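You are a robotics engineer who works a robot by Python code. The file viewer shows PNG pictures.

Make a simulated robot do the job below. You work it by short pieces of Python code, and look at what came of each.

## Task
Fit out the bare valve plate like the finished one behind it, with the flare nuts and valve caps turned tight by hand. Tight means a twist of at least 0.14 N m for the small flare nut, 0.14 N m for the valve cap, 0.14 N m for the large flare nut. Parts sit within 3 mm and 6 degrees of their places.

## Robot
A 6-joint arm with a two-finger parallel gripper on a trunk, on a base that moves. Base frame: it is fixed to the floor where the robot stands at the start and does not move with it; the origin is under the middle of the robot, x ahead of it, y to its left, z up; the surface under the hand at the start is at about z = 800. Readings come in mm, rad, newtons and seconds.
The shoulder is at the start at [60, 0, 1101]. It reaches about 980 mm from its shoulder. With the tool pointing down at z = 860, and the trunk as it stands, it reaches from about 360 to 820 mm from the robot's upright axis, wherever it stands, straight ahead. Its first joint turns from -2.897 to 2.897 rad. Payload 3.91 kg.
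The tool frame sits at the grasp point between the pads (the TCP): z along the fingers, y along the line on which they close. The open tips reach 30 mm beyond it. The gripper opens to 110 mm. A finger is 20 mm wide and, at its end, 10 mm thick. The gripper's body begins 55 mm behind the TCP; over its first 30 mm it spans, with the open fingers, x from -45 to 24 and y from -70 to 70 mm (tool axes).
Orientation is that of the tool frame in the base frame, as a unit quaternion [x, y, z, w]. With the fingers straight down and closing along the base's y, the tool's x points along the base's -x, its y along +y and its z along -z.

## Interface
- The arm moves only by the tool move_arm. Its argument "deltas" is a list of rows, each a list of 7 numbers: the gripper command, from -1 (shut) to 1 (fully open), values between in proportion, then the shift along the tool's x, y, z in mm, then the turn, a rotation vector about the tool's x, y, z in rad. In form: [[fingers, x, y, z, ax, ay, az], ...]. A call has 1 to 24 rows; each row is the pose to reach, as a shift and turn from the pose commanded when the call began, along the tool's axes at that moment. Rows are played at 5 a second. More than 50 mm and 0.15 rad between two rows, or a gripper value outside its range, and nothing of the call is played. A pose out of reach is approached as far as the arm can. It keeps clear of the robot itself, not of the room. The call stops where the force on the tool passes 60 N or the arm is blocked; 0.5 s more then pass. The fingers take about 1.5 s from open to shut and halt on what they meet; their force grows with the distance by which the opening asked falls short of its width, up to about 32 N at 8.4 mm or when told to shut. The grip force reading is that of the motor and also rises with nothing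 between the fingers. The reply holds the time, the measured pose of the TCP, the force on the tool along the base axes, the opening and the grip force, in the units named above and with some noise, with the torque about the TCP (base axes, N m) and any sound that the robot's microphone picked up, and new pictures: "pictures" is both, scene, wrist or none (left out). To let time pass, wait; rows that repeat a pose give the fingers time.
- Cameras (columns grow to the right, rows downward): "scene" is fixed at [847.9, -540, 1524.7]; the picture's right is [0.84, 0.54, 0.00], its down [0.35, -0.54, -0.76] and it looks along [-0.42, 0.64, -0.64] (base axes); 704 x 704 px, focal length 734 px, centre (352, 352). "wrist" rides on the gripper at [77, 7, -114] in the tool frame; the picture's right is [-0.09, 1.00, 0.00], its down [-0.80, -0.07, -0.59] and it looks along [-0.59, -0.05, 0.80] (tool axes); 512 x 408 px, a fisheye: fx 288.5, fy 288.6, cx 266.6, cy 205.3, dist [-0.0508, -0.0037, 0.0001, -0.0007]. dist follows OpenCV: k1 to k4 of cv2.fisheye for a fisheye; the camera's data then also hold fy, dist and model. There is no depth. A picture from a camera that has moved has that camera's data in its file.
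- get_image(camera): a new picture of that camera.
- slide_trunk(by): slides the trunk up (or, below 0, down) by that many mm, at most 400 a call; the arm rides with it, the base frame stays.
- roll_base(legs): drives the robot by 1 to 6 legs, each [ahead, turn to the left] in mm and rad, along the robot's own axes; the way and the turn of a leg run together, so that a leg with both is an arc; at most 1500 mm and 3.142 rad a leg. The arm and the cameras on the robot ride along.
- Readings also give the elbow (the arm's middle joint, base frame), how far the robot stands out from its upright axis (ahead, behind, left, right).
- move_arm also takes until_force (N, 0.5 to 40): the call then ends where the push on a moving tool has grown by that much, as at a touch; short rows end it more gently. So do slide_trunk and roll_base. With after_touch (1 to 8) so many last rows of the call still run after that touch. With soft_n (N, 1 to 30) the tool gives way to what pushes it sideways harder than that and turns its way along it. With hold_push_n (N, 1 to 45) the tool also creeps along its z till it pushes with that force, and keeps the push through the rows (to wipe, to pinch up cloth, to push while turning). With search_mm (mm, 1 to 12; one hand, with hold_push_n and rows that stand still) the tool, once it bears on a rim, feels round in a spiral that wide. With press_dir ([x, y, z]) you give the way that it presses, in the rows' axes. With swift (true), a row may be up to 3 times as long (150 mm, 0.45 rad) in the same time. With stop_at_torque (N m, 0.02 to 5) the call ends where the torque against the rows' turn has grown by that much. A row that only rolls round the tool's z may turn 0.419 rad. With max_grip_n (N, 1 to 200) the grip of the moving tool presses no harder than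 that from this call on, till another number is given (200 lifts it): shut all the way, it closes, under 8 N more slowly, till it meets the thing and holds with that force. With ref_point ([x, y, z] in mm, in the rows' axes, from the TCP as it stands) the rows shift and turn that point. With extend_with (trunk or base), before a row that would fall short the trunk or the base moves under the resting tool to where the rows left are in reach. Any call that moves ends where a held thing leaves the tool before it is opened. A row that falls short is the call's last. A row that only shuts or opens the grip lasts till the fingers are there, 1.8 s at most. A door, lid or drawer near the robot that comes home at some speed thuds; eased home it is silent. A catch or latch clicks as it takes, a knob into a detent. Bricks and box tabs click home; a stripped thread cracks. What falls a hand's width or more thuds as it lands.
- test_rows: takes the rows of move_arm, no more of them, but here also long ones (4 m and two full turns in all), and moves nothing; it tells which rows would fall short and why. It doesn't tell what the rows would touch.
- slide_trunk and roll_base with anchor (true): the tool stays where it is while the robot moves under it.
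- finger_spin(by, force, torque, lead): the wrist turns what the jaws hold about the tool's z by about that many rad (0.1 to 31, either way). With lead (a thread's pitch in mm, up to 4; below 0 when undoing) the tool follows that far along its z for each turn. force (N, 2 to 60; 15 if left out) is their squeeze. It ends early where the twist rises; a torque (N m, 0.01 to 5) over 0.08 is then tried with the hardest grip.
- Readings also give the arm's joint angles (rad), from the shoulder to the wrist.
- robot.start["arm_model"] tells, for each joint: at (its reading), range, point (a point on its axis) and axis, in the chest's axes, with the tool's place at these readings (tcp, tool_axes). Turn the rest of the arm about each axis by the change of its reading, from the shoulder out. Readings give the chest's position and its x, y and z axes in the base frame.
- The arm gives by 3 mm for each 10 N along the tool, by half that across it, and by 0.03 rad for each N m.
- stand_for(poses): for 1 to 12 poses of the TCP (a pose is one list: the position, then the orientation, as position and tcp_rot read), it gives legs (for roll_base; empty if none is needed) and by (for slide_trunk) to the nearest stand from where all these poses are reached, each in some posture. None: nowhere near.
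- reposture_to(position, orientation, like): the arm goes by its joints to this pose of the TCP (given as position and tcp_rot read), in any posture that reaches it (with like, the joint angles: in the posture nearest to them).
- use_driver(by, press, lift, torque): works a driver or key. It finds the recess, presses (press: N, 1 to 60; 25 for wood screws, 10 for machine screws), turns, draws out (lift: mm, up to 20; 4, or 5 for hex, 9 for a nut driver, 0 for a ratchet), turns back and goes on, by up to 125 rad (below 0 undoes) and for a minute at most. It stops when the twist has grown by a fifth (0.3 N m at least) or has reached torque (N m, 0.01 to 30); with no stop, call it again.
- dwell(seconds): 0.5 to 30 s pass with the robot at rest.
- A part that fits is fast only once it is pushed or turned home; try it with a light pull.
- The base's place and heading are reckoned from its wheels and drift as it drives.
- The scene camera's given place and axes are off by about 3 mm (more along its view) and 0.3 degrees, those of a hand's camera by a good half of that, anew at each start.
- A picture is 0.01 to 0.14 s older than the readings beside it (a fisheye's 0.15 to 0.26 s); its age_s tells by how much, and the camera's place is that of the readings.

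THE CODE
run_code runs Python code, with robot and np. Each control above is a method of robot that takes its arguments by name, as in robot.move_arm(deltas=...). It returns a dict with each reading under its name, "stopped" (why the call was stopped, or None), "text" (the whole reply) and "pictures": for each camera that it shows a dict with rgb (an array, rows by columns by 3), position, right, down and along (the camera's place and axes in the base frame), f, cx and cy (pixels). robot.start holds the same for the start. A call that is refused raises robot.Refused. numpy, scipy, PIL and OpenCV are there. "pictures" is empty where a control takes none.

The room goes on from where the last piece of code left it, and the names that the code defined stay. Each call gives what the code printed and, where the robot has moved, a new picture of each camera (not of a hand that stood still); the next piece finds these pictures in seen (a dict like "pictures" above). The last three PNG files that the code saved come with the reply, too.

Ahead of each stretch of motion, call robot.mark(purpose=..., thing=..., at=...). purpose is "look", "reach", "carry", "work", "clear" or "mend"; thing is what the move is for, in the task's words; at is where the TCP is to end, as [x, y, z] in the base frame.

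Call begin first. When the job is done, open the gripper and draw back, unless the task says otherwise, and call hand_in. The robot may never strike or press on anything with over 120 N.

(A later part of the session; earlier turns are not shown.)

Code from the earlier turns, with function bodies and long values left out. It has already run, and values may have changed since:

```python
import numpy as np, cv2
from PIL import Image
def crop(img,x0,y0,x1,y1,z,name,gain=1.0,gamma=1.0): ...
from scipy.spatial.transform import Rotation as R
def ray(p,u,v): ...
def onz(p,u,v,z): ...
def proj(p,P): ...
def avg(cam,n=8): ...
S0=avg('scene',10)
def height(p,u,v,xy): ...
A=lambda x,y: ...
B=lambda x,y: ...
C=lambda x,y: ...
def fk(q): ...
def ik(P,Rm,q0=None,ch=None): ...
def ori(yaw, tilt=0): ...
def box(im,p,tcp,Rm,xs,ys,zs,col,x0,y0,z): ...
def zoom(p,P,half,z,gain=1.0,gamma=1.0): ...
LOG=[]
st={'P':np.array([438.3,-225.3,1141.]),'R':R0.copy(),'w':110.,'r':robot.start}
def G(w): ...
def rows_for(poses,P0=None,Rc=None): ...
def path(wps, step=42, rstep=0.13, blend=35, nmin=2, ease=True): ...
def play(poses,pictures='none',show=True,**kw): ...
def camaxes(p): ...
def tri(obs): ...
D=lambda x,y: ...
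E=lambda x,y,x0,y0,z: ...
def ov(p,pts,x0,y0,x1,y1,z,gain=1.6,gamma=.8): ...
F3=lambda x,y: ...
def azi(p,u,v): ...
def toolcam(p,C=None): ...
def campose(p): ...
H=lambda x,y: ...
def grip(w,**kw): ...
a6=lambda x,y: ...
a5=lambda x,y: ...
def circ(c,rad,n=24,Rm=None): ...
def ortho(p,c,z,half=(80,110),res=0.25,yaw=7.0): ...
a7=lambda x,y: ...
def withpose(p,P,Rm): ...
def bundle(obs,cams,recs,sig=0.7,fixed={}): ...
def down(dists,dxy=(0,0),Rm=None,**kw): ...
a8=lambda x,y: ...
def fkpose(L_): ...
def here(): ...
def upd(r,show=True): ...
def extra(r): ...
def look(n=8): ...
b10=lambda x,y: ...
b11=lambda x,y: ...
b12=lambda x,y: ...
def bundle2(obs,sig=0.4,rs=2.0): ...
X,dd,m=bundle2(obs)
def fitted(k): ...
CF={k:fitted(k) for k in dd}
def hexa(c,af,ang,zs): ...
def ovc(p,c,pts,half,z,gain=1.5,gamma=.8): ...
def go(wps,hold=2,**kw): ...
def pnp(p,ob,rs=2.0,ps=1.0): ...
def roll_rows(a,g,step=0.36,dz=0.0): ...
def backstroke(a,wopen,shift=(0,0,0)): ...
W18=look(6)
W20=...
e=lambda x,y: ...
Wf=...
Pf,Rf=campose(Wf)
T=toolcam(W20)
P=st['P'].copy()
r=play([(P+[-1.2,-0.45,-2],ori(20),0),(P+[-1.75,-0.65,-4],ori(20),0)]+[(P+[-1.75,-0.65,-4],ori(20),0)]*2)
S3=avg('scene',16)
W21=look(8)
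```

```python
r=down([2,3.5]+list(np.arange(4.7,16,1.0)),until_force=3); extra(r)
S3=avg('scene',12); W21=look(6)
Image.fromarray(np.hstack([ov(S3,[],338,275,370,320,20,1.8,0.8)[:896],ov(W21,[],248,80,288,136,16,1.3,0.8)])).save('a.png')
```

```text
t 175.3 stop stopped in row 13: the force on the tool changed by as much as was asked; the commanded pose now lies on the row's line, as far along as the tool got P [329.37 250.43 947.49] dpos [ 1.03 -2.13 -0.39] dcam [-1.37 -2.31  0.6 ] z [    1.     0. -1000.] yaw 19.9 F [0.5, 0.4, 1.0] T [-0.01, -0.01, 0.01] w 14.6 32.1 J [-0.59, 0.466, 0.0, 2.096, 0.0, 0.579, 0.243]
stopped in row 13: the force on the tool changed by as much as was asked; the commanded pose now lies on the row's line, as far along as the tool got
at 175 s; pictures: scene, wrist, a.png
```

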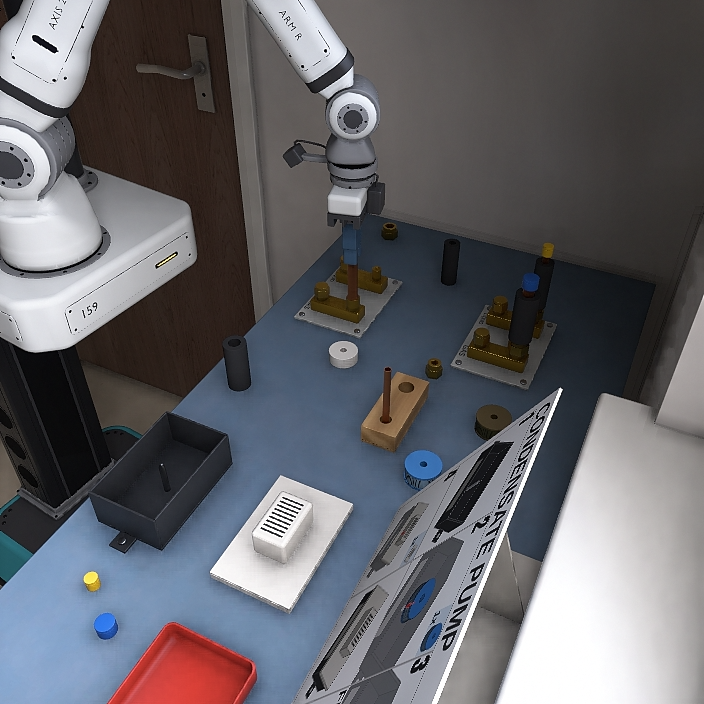

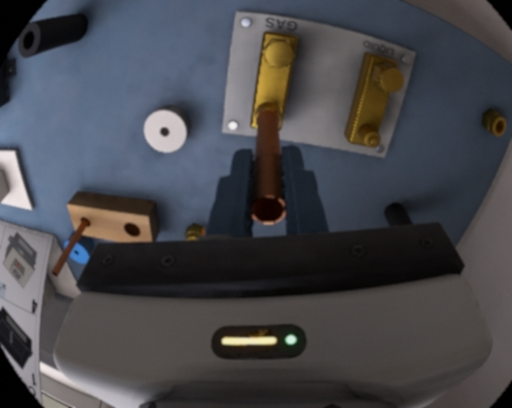

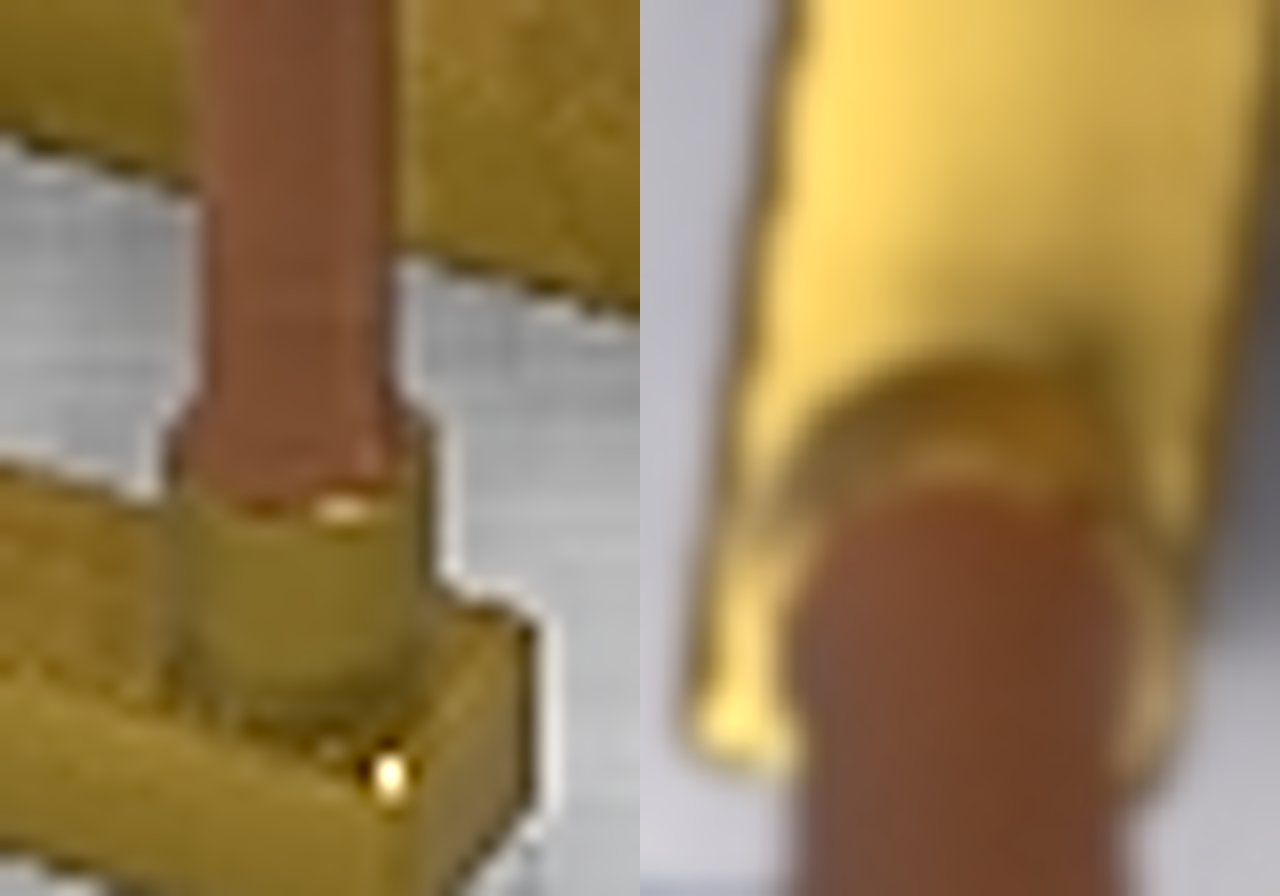

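```python
robot.mark(purpose='work',thing='large pipe',at=[329.4,250.4,947])
r=robot.move_arm(deltas=[[-1,0,0,0,0,0,0]]*4,hold_push_n=8,pictures='none'); upd(r); extra(r)
```

```text
t 176.2 stop None P [329.83 249.01 948.07] dpos [ 0.47 -0.81 -1.07] dcam [-1.86 -0.92 -0.03] z [    0.     0. -1000.] yaw 19.9 F [0.78, 0.09, 5.74] T [0.01, 0.04, 0.0] w 14.6 31.7 J [-0.59, 0.468, 0.0, 2.096, 0.0, 0.578, 0.243]
at 176 s; pictures: scene, wrist
```

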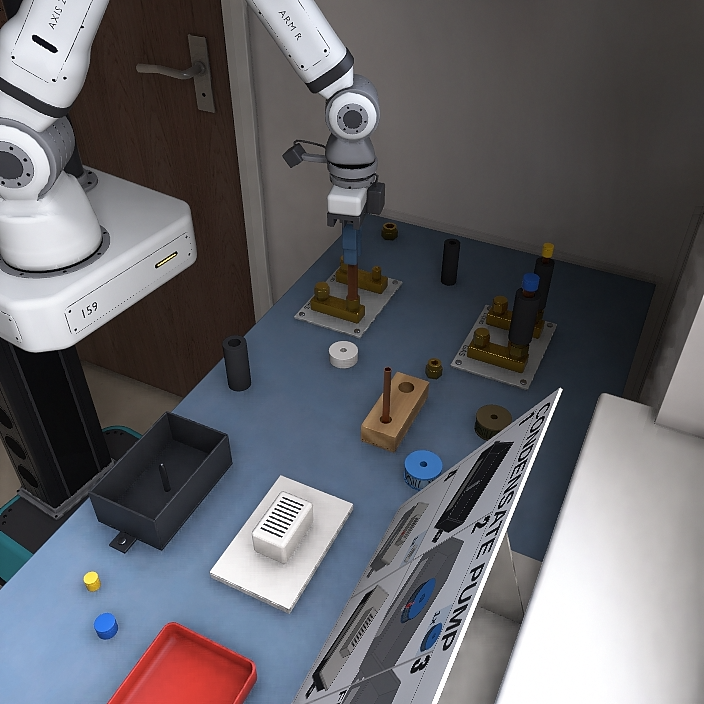

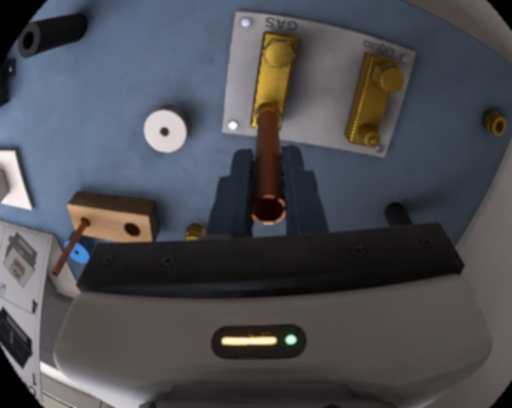

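```python
ch=np.array([L_['chest position'] for L_ in LOG[8:] if L_['chest position'][0]<-50]); print(ch.T, ch.mean(0))
print(np.array([L_['chest axes'] for L_ in LOG[8:] if L_['chest position'][0]<-50]).mean(0)*1000)
robot.mark(purpose='clear',thing='large pipe',at=[329.4,250.4,1000])
r=robot.move_arm(deltas=[[-1,0,0,-1.3,0,0,0],[G(13),0,0,-1.3,0,0,0],[G(30),0,0,-1.3,0,0,0],[G(30),0,0,-1.3,0,0,0],[G(30),0,0,-1.3,0,0,0]],pictures='none'); st['w']=30; upd(r); extra(r)
W22=look(6)
Image.fromarray(ov(W22,[],200,90,340,250,6,1.5,0.8)).save('a.png')
```

```text
[[-102.3 -102.7 -102.6 -102.6 -102.5 -102.3 -102.6 -102.6 -102.7 -102.6
  -102.6 -102.7 -102.7 -102.6 -102.3 -102.5 -102.4 -102.4 -102.7 -102.5
  -102.8 -102.7 -102.8 -102.6 -102.6 -102.6 -102.6 -102.6 -102.8 -102.5
  -102.5 -102.6 -102.6 -102.6 -102.1]
 [   1.2    1.4    1.3    1.2    0.8    0.9    1.2    1.2    1.2    1.2
     1.3    1.1    1.2    0.8    1.2    0.9    0.9    0.9    1.1    0.9
     1.1    1.1    1.3    1.2    1.2    1.2    1.2    1.2    1.2    1.2
     1.2    1.2    1.2    1.2   -0.2]
 [1100.8 1100.8 1100.8 1100.8 1100.7 1100.8 1100.8 1100.8 1100.8 1100.8
  1100.8 1100.8 1100.8 1100.7 1100.9 1100.8 1100.8 1100.8 1100.9 1100.8
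  1100.8 1100.9 1100.8 1100.8 1100.8 1100.8 1100.8 1100.8 1100.8 1100.8
  1100.8 1100.8 1100.8 1100.8 1102.1]] [-102.57    1.1  1100.84]
[[1000.      0.21   -0.09]
 [  -0.21 1000.      0.03]
 [   0.09   -0.03 1000.  ]]
t 177.5 stop None P [329.08 248.43 946.99] dpos [-0.48  0.67 -1.19] dcam [-0.8  -0.4  -0.51] z [    3.     2. -1000.] yaw 20.0 F [0.32, 0.02, 0.84] T [0.02, 0.02, -0.02] w 30.5 0.0 J [-0.59, 0.466, 0.0, 2.103, 0.0, 0.569, 0.241]
at 178 s; pictures: scene, wrist, a.png
```

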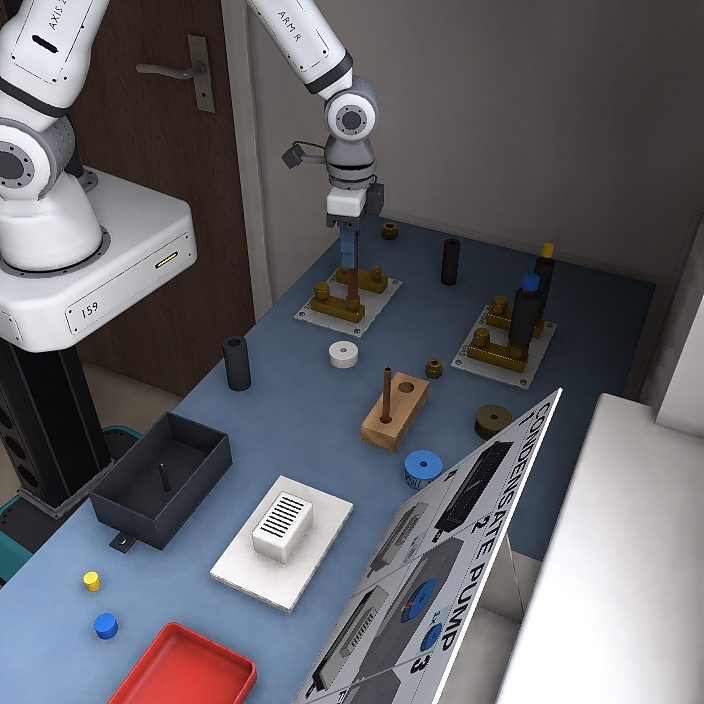

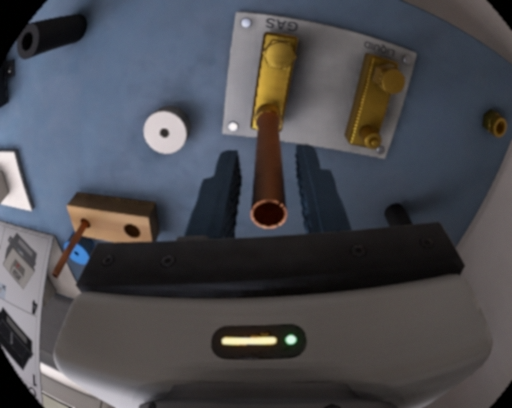

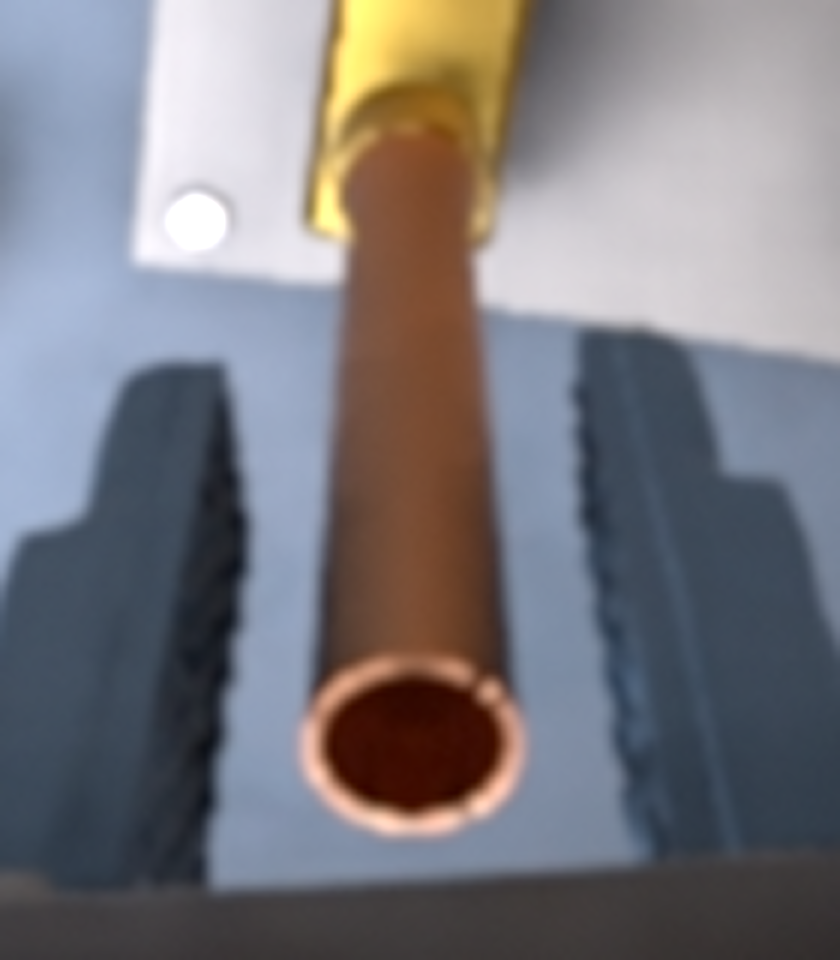

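```python
print(st['r']['text'])
CH=np.array([-102.58,1.15,1100.8])
def fkpose(L_):
    P,Rm,_=fk(L_['joint angles']); c=CH if L_['chest position'][0]<-50 else np.array(L_['chest position']); return c+P,Rm
here(); print(st['P']); W22=withpose(W22,st['P'],st['R'])
c=np.array([249,501,812.])
ims=[ovc(p,c,[],24,10,1.8) for p in (CF['W6'],CF['W8'],Wf,W22)]
Image.fromarray(np.vstack([np.hstack(ims[:2]),np.hstack(ims[2:])])).save('a.png')
```

```text
time_s: 177.5
position: [328.6, 249.1, 945.8]
tcp_rot: [-0.174, 0.985, 0.0, 0.002]
wrist_force: [0.2, -1.1, -0.2]
mean force: [0.32, 0.02, 0.84]
ft_torque: [0.02, 0.02, -0.02]
grip_width: 30.5
grip_force: 0.0
joint angles: [-0.59, 0.466, 0.0, 2.103, 0.0, 0.569, 0.241]
elbow: [133.7, 119.4, 1440.4]
joints allow a turn about the tool's z of: [2.793, -3.142]
trunk travel left (down, up): [-527.0, 83.0]
robot x, y, heading: [-102.1, 0.5, -0.004]
stands out: [491.0, 260.0, 309.0, 263.0]
chest position: [-101.7, -0.0, 1102.0]
chest axes: [[1.0, 0.0002, -0.0001], [-0.0002, 1.0, -0.0001], [0.0001, 0.0001, 1.0]]
[328.26 249.51 945.86]
crop 412 94 10
crop 451 121 10
crop 462 92 10
crop 464 99 10
at 178 s; pictures: a.png
```

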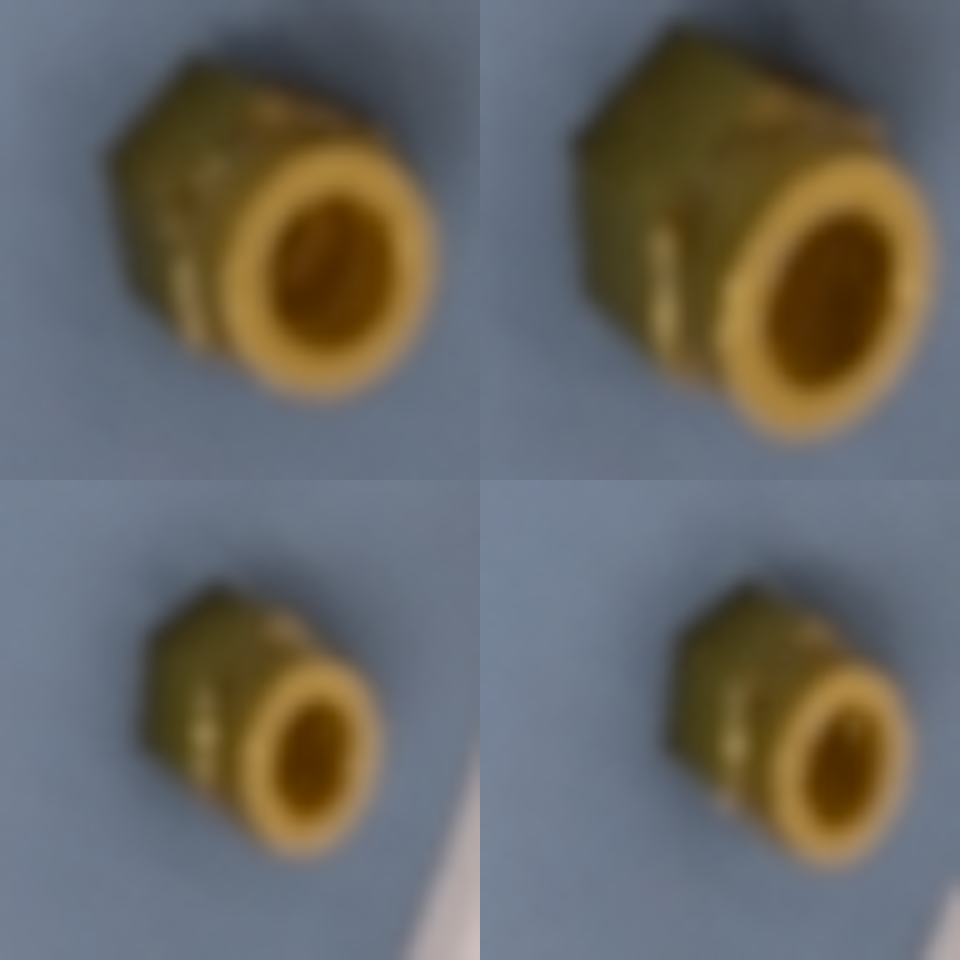

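```python
o=[(CF['W6'],*E(329,271,412,94,10)),(CF['W8'],*E(828-480,298,451,121,10)),(Wf,*E(311,757-480,462,92,10))]
print(tri(o), tri(o+[(S0,*E(253,670-512,374,216,16))]))
for q in ((198,55),(105,160),(128,290)): print(onz(CF['W6'],*E(*q,412,94,10),800))
for q in ((680-480,22),(572-480,140),(585-480,293)): print(onz(CF['W8'],*E(*q,451,121,10),800))
TH=30.
NL=np.array([-7.8,0,34.2])   # nut's bottom centre in the tool frame
def npose(N,yaw,Nt=None):
    Rm=ori(yaw,TH); return np.array(N,float)-Rm@(NL if Nt is None else Nt),Rm
q=np.array(st['r']['joint angles'])
for name,N,ys in (('pick',[247,502,800],(-20,10,40)),('high',[331,250,985],(10,60,124)),('gas',[331,250,830],range(124,-57,-30)),('liq',[319,340,830],range(170,-11,-30))):
    for y in ys:
        P,Rm=npose(N,y); q,e_=ik(P,Rm,q,CH); print(name,y,q,round(e_,1))
```

```text
(array([247.99, 505.35, 821.51]), [[0.0, 0.3], [-0.3, -0.4], [0.2, 0.0]]) (array([248.86, 508.42, 818.95]), [[0.9, 0.6], [-0.1, -0.4], [0.0, 0.8], [-0.7, 0.5]])
[234.13 498.84 800.  ]
[246.87 490.32 800.  ]
[259.85 496.5  800.  ]
[234.34 499.26 800.  ]
[246.82 490.29 800.  ]
[260.27 497.06 800.  ]
pick -20 [-0.86  1.    0.    1.5   0.62  0.94  0.77] 0.0
pick 10 [-0.91  1.09  0.    1.28  0.37  1.2   0.53] 0.0
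pick 40 [-0.99  1.16  0.    1.13  0.15  1.36  0.22] 0.0
high 10 [-0.51  0.59  0.    1.71  0.17  1.35  0.25] 0.0
high 60 [-0.68  0.58  0.    1.72 -0.19  1.34 -0.28] 0.0
high 124 [-0.83  0.41  0.    2.03 -0.64  0.95 -0.89] 0.0
gas 124 [-0.83  0.73  0.    2.05 -0.86  0.7  -0.57] 0.0
gas 94 [-0.78  0.8   0.    1.87 -0.51  0.9  -0.46] 0.0
gas 64 [-0.69  0.85  0.    1.75 -0.24  1.04 -0.25] 0.0
gas 34 [-0.59  0.87  0.    1.7  -0.    1.1  -0.  ] 0.0
gas 4 [-0.49  0.85  0.    1.75  0.24  1.05  0.25] 0.0
gas -26 [-0.4   0.8   0.    1.87  0.5   0.9   0.45] 0.0
gas -56 [-0.34  0.73  0.    2.04  0.85  0.7   0.57] 0.0
liq 170 [-0.96  0.7   0.    2.13  1.71 -0.48  2.49] 0.0
liq 140 [-0.98  0.77  0.    1.94  2.26 -0.7   2.44] 0.0
liq 110 [-0.94  0.85  0.    1.75  2.6  -0.93  2.58] 0.0
liq 80 [-0.87  0.91  0.    1.59  2.86 -1.12  2.8 ] 0.0
liq 50 [-0.81  0.94  0.    1.54  2.86 -1.19  3.  ] 64.3
liq 20 [-0.74  0.99  0.    1.45  2.86 -1.3   3.  ] 156.9
liq -10 [-0.67  1.07  0.    1.29  2.86 -1.5   3.  ] 250.7
at 178 s; pictures: none, as the robot has not moved
```

```python
def boxpts(xs,ys,zs,d=5):
    ax=[np.linspace(a,b,max(2,int(np.ceil(abs(b-a)/d))+1)) for a,b in (xs,ys,zs)]
    g=np.stack(np.meshgrid(*ax,indexing='ij'),-1); m_=np.zeros(g.shape[:3],bool); m_[[0,-1]]=1; m_[:,[0,-1]]=1; m_[:,:,[0,-1]]=1; return g[m_]
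def handpts(w):
    parts={'finger':np.vstack([boxpts((-10,10),(s*w/2,s*(w/2+10)),(30,8),3) for s in (1,-1)]+[boxpts((-11,11),(s*w/2,s*(w/2+16)),(8,-55),4) for s in (1,-1)]),
     'body':np.vstack([boxpts((-24,24),(-58,58),(-55,-100)),boxpts((-45,-24),(-22,22),(-55,-108))]),
     'wrist':np.vstack([circ([0,0,z],45 if z>-165 else 60,36) for z in range(-95,-270,-8)]),
     'cam':np.vstack([boxpts((64,100),(-12,25),(-106,-150)),boxpts((40,70),(-6,18),(-110,-130))])}
    return parts
OBS={'finL':(598,282,17,964),'finS':(588,372,14,964),'sleeveS':(410.5,433.2,14,876),'sleeveL':(276,28,17,877),'pipeS':(505,60,5,918),'pipeL':(330.9,249.8,8,961),'capG':(275.5,243.5,13,850),'capL':(263.8,333.3,13,850),'wood':(497,130,35,830),'wood2':(505,60,35,830),'white':(370.5,160,23,818),'portL':(319.2,339.6,8,848),'finCapG':(544,277,13,850),'finCapL':(534,366,13,850),'nutS':(501.3,205.2,13,823)}
def clear(ps,skip=(),wmin=20,thr=25):
    best={}
    for i,(P,Rm,w) in enumerate(ps):
        for n,pts in handpts(max(w,wmin)).items():
            Q=P+pts@Rm.T
            ds={k:np.hypot(np.maximum(np.hypot(Q[:,0]-x,Q[:,1]-y)-r_,0),np.maximum(Q[:,2]-t,0)).min() for k,(x,y,r_,t) in OBS.items() if (k,n) not in skip and k not in skip}
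            ds['wall']=(-(Q[:,:2]-[750,652])@np.array([-np.sin(.117),np.cos(.117)])).min(); ds['table']=Q[:,2].min()-800
            for k,d in ds.items():
                if d<best.get((k,n),(1e9,))[0]: best[(k,n)]=(round(float(d),1),i)
    print({k:v for k,v in best.items() if v[0]<thr})
P=st['P'].copy()
Pn,Rn=npose([247.5,505.4,845],-32)
wps=[([P[0],P[1],1012],ori(18),32),([275,420,985],ori(-20,22),42),(Pn+[0,0,25],Rn,44),(Pn,Rn,44)]
ps=path(wps,blend=22); print(len(ps)); clear(ps+[(*npose([247.5,505.4,800],-32),44)])
print(robot.test_rows(deltas=rows_for(ps+[(*npose([247.5,505.4,800],-32),44)]))['text'])
```

```text
13
{('pipeL', 'finger'): (6.7, 0), ('table', 'finger'): (2.5, 13)}
every row is in reach
at 178 s; pictures: scene, wrist
```

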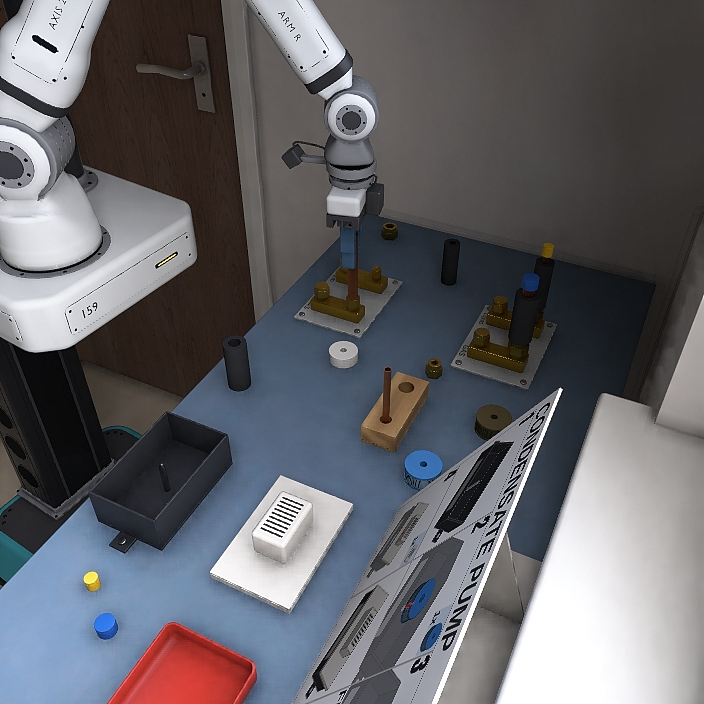

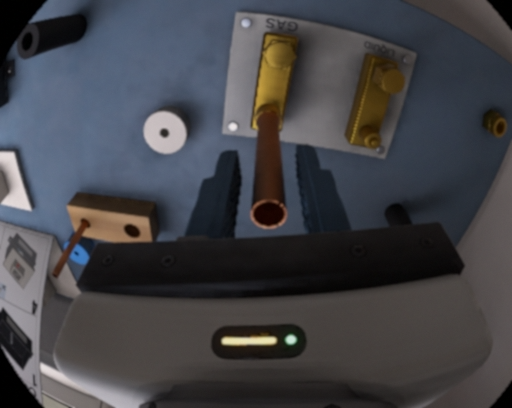

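```python
def via(pre,wps,**kw):
    st0=dict(st); st['P'],st['R'],st['w']=np.array(pre[-1][0],float),pre[-1][1],pre[-1][2]
    ps=list(pre)+path(wps,**kw); st.update(st0); return ps
def run(ps,hold=2,**kw):
    ps=list(ps)+[ps[-1]]*hold; P0,Rc=st['P'].copy(),st['R'].copy()
    while len(ps)>24:
        r=robot.move_arm(deltas=rows_for(ps[:20],P0,Rc),pictures='none',**kw); P0,Rc,st['w']=ps[19]; ps=ps[20:]
        if r['stopped']: print('STOP',r['text']); return upd(r)
    r=robot.move_arm(deltas=rows_for(ps,P0,Rc),pictures='none',**kw); st['w']=ps[-1][2]; return upd(r)
robot.mark(purpose='reach',thing='large flare nut',at=npose([247.5,505.4,800],-32)[0].tolist())
ps=via([(P+[0,0,d],st['R'],w_) for d,w_ in ((14,33),(40,38),(68,44))],[([272,425,985],ori(-20,22),44),(Pn+[0,0,25],Rn,44),(Pn,Rn,44)],blend=22)
r=run(ps)
W23=look(8)
c=np.array([247.5,505.4,800])
Image.fromarray(ovc(W23,c+[0,0,12],np.vstack([hexa(c,27,28,(800,814)),circ(c+[0,0,22],12.5,12)]),45,10)).save('a.png')
```

```text
t 180.8 stop None P [256.21 503.58 879.62] dpos [-0.41 -1.48  1.18] dcam [ 0.06 -2.21  1.78] z [-425.  267. -865.] yaw -32.2 F [-0.34, 0.3, 0.05] T [0.02, 0.02, 0.01] w 43.8 0.0 J [-0.859, 0.885, 0.0, 1.593, 0.698, 0.883, 0.908]
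crop 221 129 10
at 181 s; pictures: scene, wrist, a.png
```

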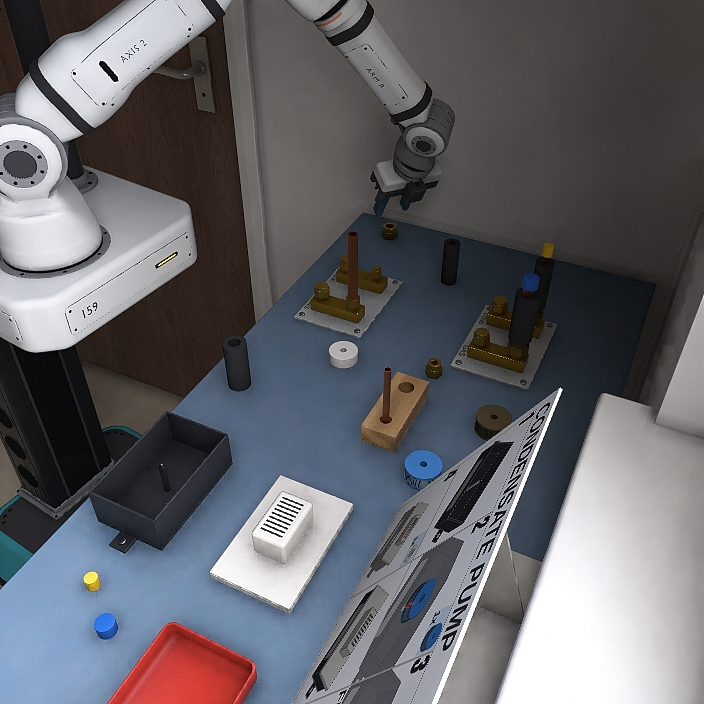

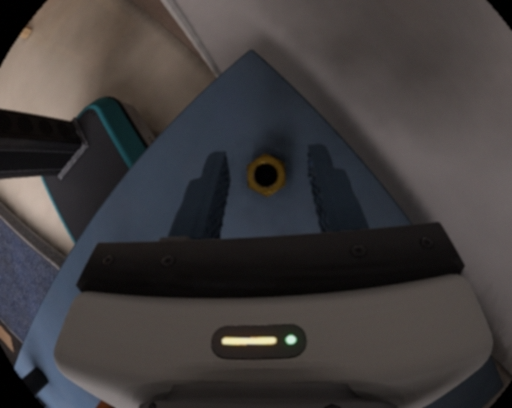

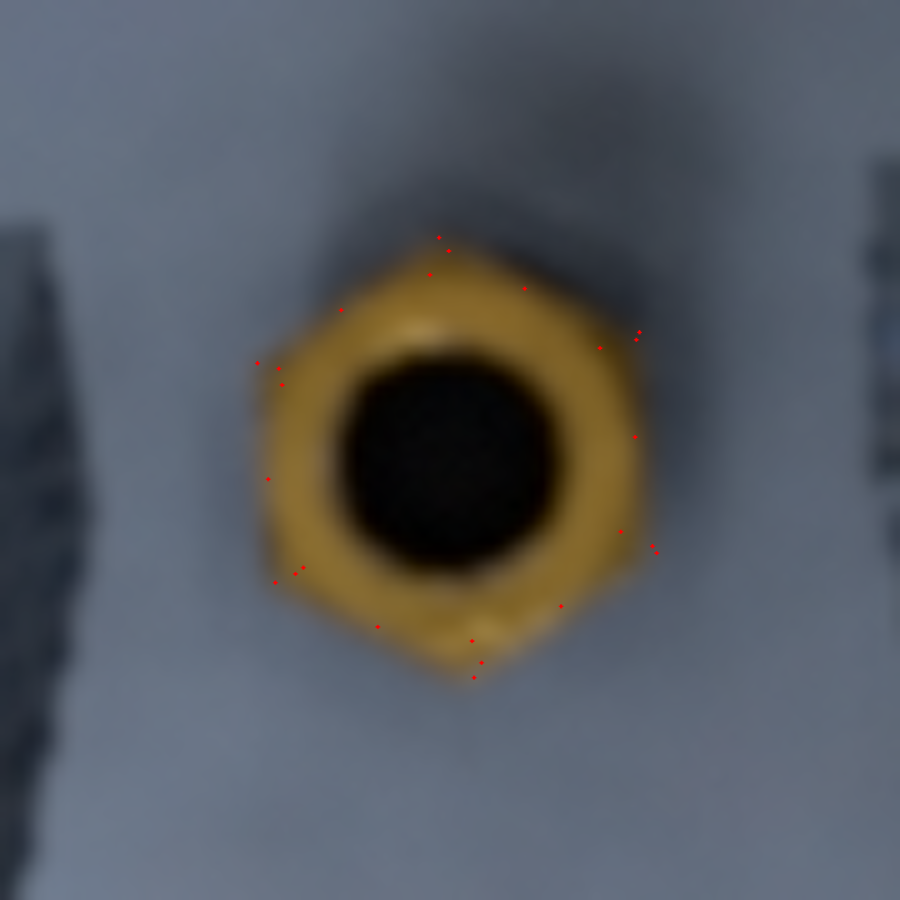

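```python
r=run(path([(*npose([247.5,505.5,815],-32),42),(*npose([247.5,505.5,800.3],-32),40)],step=16,blend=5),hold=1)
print('N',st['P']+st['R']@NL)
W24=look(6)
Image.fromarray(ovc(W24,c+[0,0,12],np.vstack([hexa(c,27,28,(800,814)),circ(c+[0,0,22],12.5,12)]),55,8,2)).save('a.png')
```

```text
t 182.5 stop None P [255.76 496.82 832.67] dpos [ 0.64 -0.02 -0.87] dcam [-0.22 -1.42  0.65] z [-429.  263. -864.] yaw -31.7 F [-1.0, 0.2, 0.1] T [-0.02, -0.02, -0.01] w 40.1 0.1 J [-0.852, 0.967, 0.0, 1.588, 0.735, 0.833, 0.833]
N [246.82 502.27 799.19]
crop 218 113 8
at 182 s; pictures: scene, wrist, a.png
```

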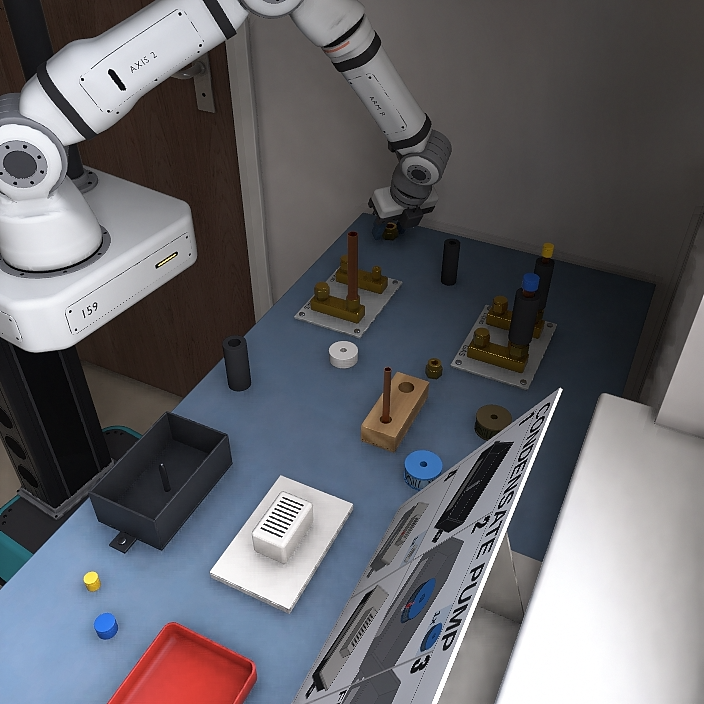

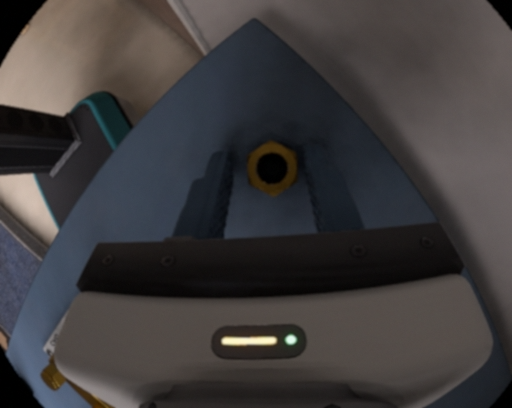

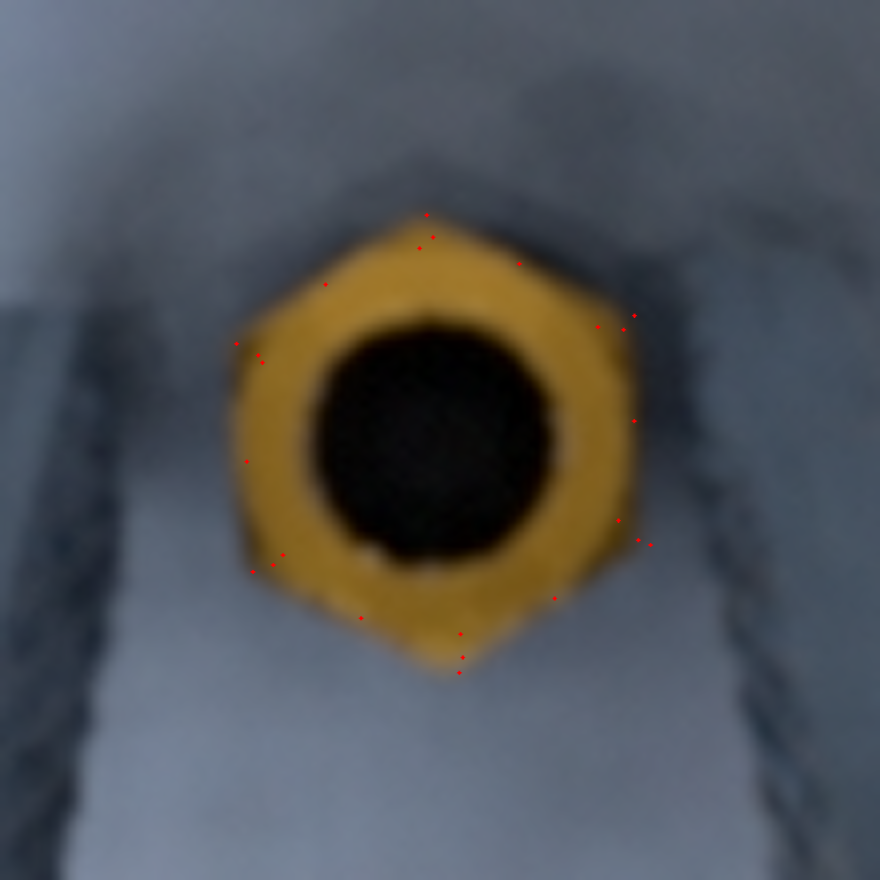

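```python
s_=(st['R'].T@np.array([0.5,2.3,0.5])).tolist()
r=robot.move_arm(deltas=[[G(36)]+s_+[0,0,0],[-1]+s_+[0,0,0],[-1]+s_+[0,0,0]],pictures='none'); st['w']=0; upd(r)
print('N',st['P']+st['R']@NL)
W25=look(8); Rg=st['R'].copy(); Pg=st['P'].copy()
Image.fromarray(ovc(W25,c+[0,0,12],np.vstack([hexa(c,27,28,(800,814)),circ(c+[0,0,22],12.5,12)]),55,8,2)).save('a.png')
```

```text
t 183.3 stop None P [255.96 497.99 832.72] dpos [ 0.84 -0.89  1.38] dcam [ 0.87 -0.38  1.78] z [-430.  262. -864.] yaw -31.7 F [-0.02, 0.25, -0.51] T [0.03, 0.01, 0.0] w 26.0 32.0 J [-0.853, 0.969, 0.0, 1.583, 0.733, 0.836, 0.838]
N [246.97 503.4  799.24]
crop 216 114 8
at 183 s; pictures: scene, wrist, a.png
```

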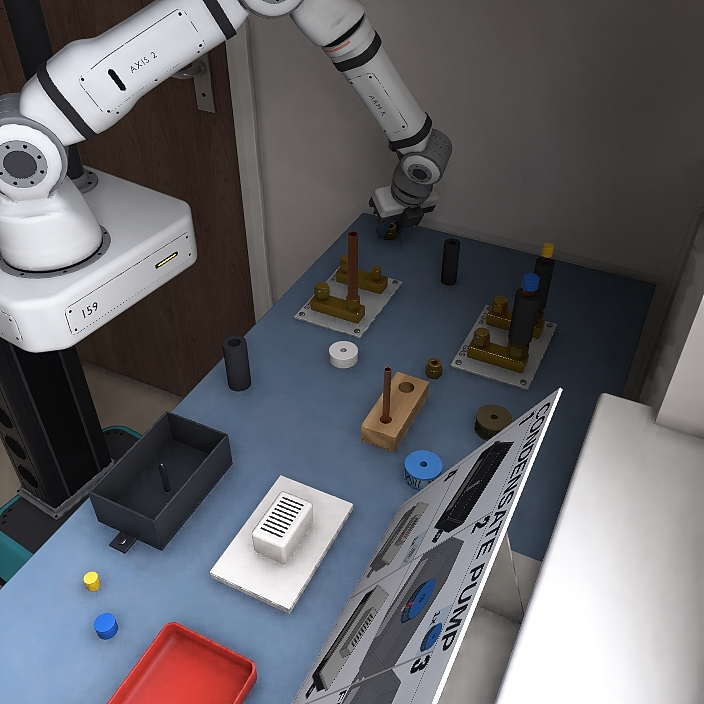

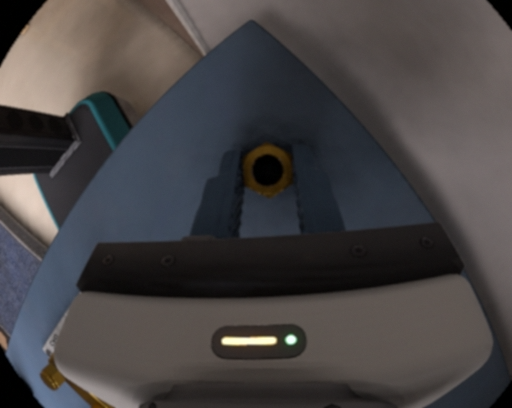

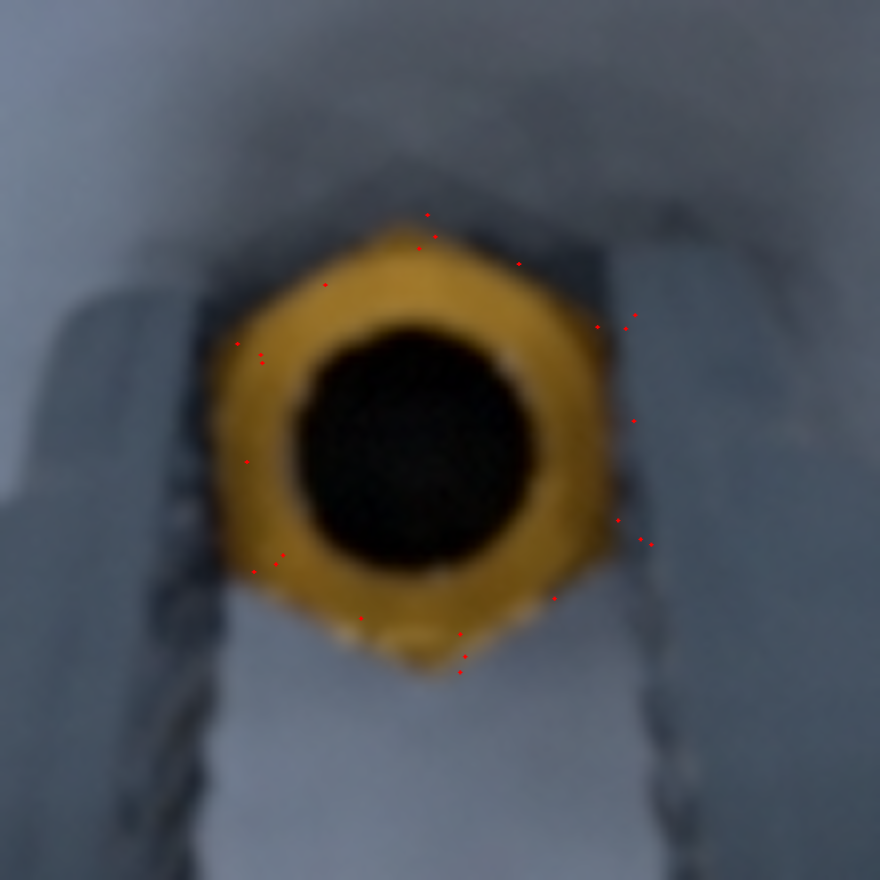

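```python
top=onz(W25,*E(413,448,216,114,8),822); uT=Rg.T@np.array([0,0,1.]); topT=Rg.T@(top-Pg); topT[1]=0.5*topT[1]; NT=topT-22*uT; print(top,topT,NT,uT)
def mkhold(Rg,NT):
    y0=np.degrees(np.arctan2(-Rg[0,1],Rg[1,1]))
    def f(N,yaw):
        Rm=R.from_euler('z',yaw-y0,degrees=True).as_matrix()@Rg; return np.array(N,float)-Rm@NT,Rm
    return f
hp=mkhold(Rg,NT)
def npath(hp,Ns,yaws,n,w=0):
    Ns=np.array(Ns,float); s=np.linspace(0,1,len(Ns)); v=np.ones(n); v[0]=.45; v[1]=.85; v[-1]=.3; v[-2]=.7; t=np.cumsum(v)/v.sum()
    from scipy.interpolate import PchipInterpolator as PC
    return [(*hp(PC(s,Ns)(x),float(PC(s,yaws)(x))),w) for x in t]
N0=st['P']+st['R']@NT
ps=npath(hp,[N0,[252,492,880],[272,430,965],[305,320,995],[328,258,990],[330.9,249.8,977]],[-31.7,-4,28,60,92,120],22)
clear(ps,wmin=27); print(robot.test_rows(deltas=rows_for(ps))['text'])
print([round(R.from_matrix(a[1].T@b[1]).magnitude(),3) for a,b in zip(ps,ps[1:])],[round(np.linalg.norm(a[0]-b[0])) for a,b in zip(ps,ps[1:])])
```

```text
[246.9  503.74 822.  ] [ 3.87  0.09 14.66] [-7.21  0.16 33.67] [ 0.5  -0.   -0.86]
{('pipeL', 'finger'): (18.7, 21), ('table', 'finger'): (10.3, 0)}
every row is in reach
[0.097, 0.118, 0.123, 0.127, 0.134, 0.139, 0.141, 0.139, 0.138, 0.138, 0.138, 0.138, 0.14, 0.14, 0.138, 0.132, 0.126, 0.122, 0.118, 0.08, 0.034] [16, 20, 20, 21, 25, 28, 28, 24, 27, 32, 30, 23, 20, 19, 15, 8, 4, 4, 4, 3, 1]
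at 183 s; pictures: scene, wrist
```

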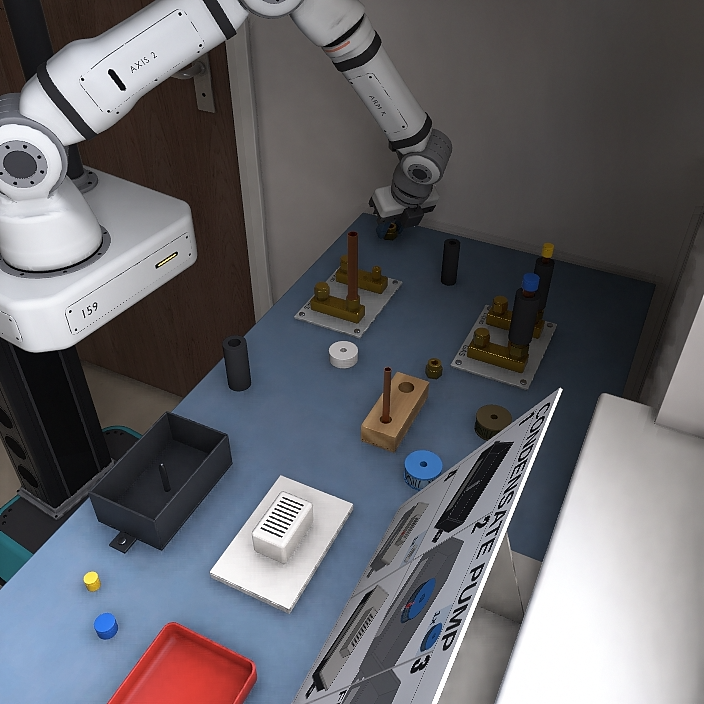

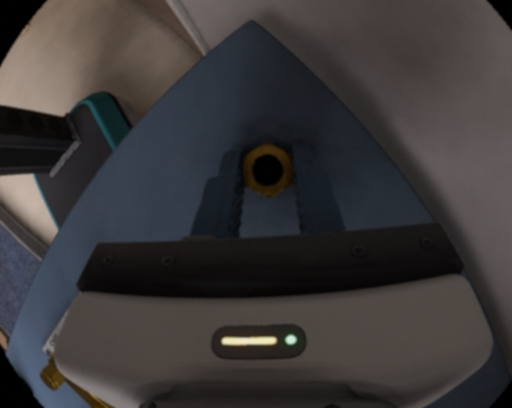

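```python
robot.mark(purpose='carry',thing='large flare nut',at=hp([330.9,249.8,835],120)[0].tolist())
r=run(ps); print('N',st['P']+st['R']@NT,'axis',st['R']@uT*1000)
W26=look(10); S4=avg('scene',12)
Image.fromarray(ov(W26,circ([330.9,249.8,961],7.9,12),228,130,308,210,12,1.5,0.8)).save('a.png')
Image.fromarray(ov(S4,[],322,185,382,260,13,1.8,0.8)).save('b.png')
```

```text
t 188.2 stop None P [ 325.84  259.82 1010.73] dpos [ 1.16 -1.12 -0.93] dcam [ 0.48 -3.91 -0.09] z [ 261. -432. -863.] yaw 120.3 F [0.0, -0.28, -0.16] T [0.02, -0.02, 0.02] w 26.0 31.7 J [-0.834, 0.435, 0.0, 2.012, -0.63, 0.963, -0.826]
N [331.39 250.6  978.03] axis [ -5.41  -1.99 999.98]
at 188 s; pictures: scene, wrist, a.png, b.png
```

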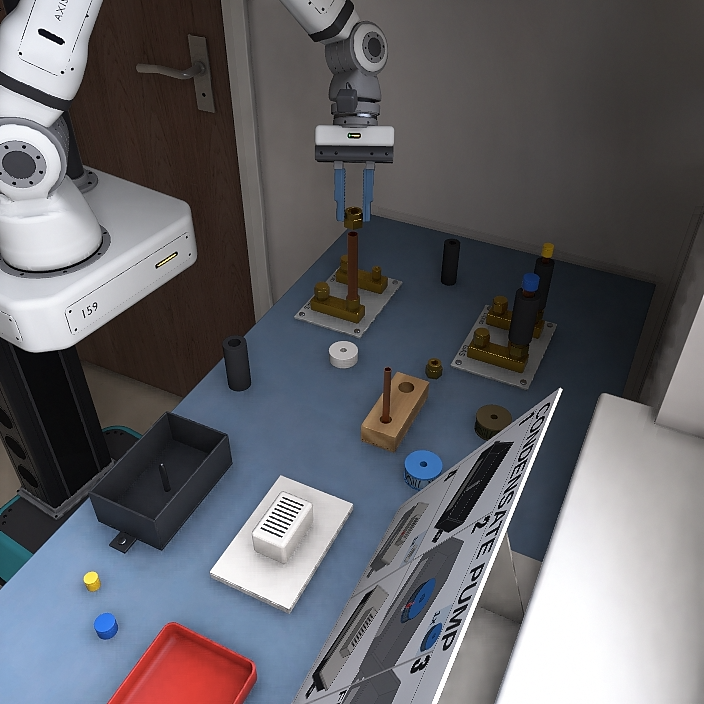

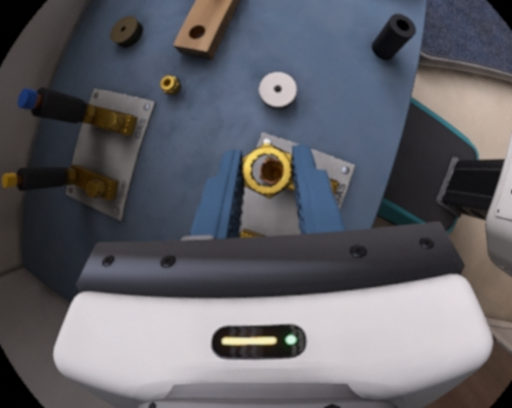

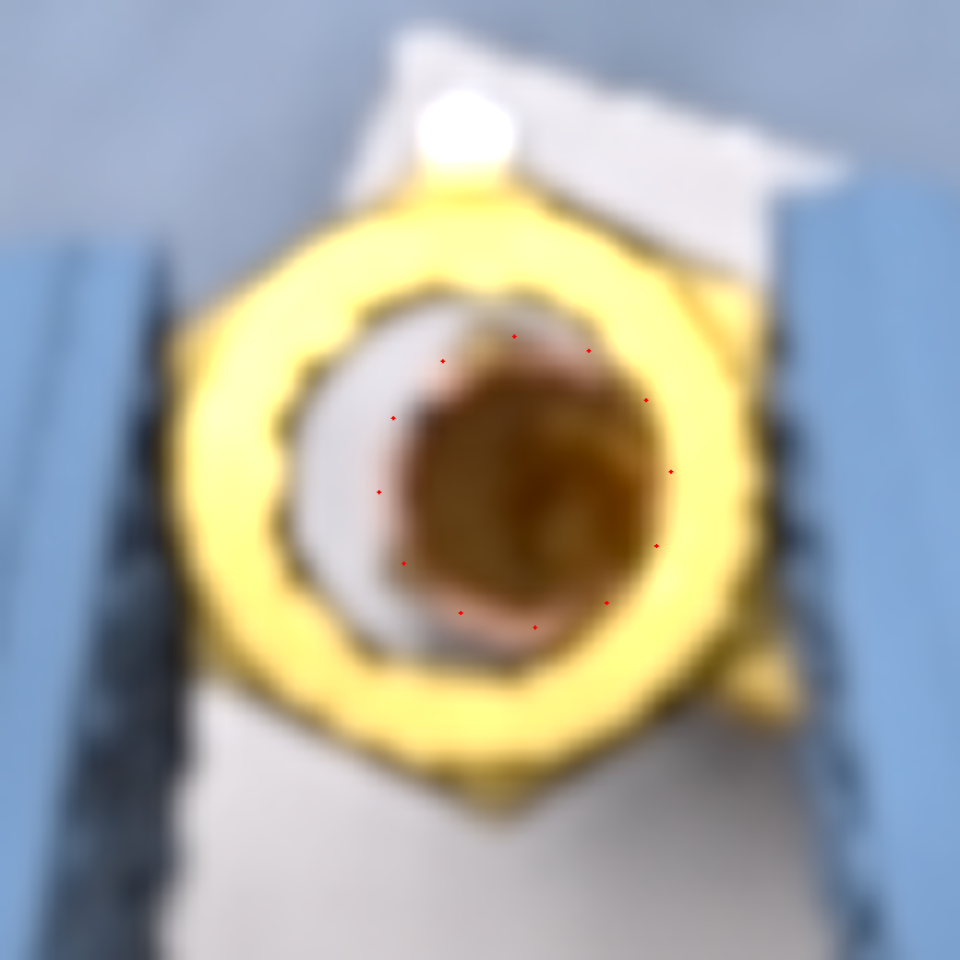

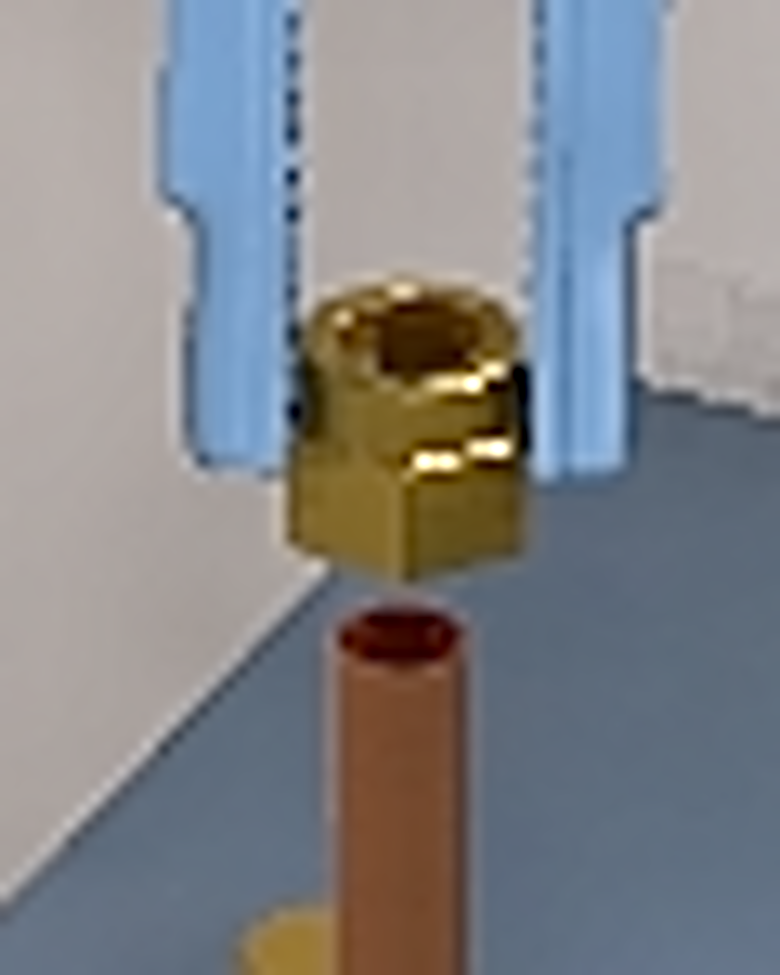

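```python
e=lambda x,y:E(x,y,228,130,12)
def offs(W,hole,pipe,ztop,hn=22):
    N=st['P']+st['R']@NT; a=onz(W,*hole,N[2]+hn); b=onz(W,*pipe,ztop); print('hole',a,'pipe',b,'shift',(b-a)[:2]); return (b-a)[:2]
sh=offs(W26,e(474,481),e(527,490),961)
N=st['P']+st['R']@NT; N1=N+[sh[0],sh[1],0]
ps=[(*hp(N+[sh[0]*k,sh[1]*k,-d],120),0) for k,d in ((.6,3),(1,9),(1,16),(1,21),(1,24))]
r=run(ps); print('N',st['P']+st['R']@NT,'axis',st['R']@uT*1000)
W27=look(10); S4=avg('scene',12)
Image.fromarray(ov(W27,[],238,140,298,200,16,1.0,1.0)).save('a.png')
Image.fromarray(ov(S4,[],322,195,382,270,13,1.8,0.8)).save('b.png')
```

```text
hole [ 331.25  250.57 1000.03] pipe [330.56 250.16 961.  ] shift [-0.69 -0.41]
t 189.7 stop None P [324.49 259.43 986.47] dpos [ 0.21  0.07 -0.47] dcam [ 2.01 -1.5   2.62] z [ 249. -440. -863.] yaw 119.6 F [0.05, -0.08, -0.3] T [0.0, 0.01, -0.01] w 26.0 32.5 J [-0.834, 0.483, 0.0, 2.019, -0.642, 0.93, -0.787]
N [329.66 249.95 953.78] axis [  2.63   3.78 999.99]
at 190 s; pictures: scene, wrist, a.png, b.png
```

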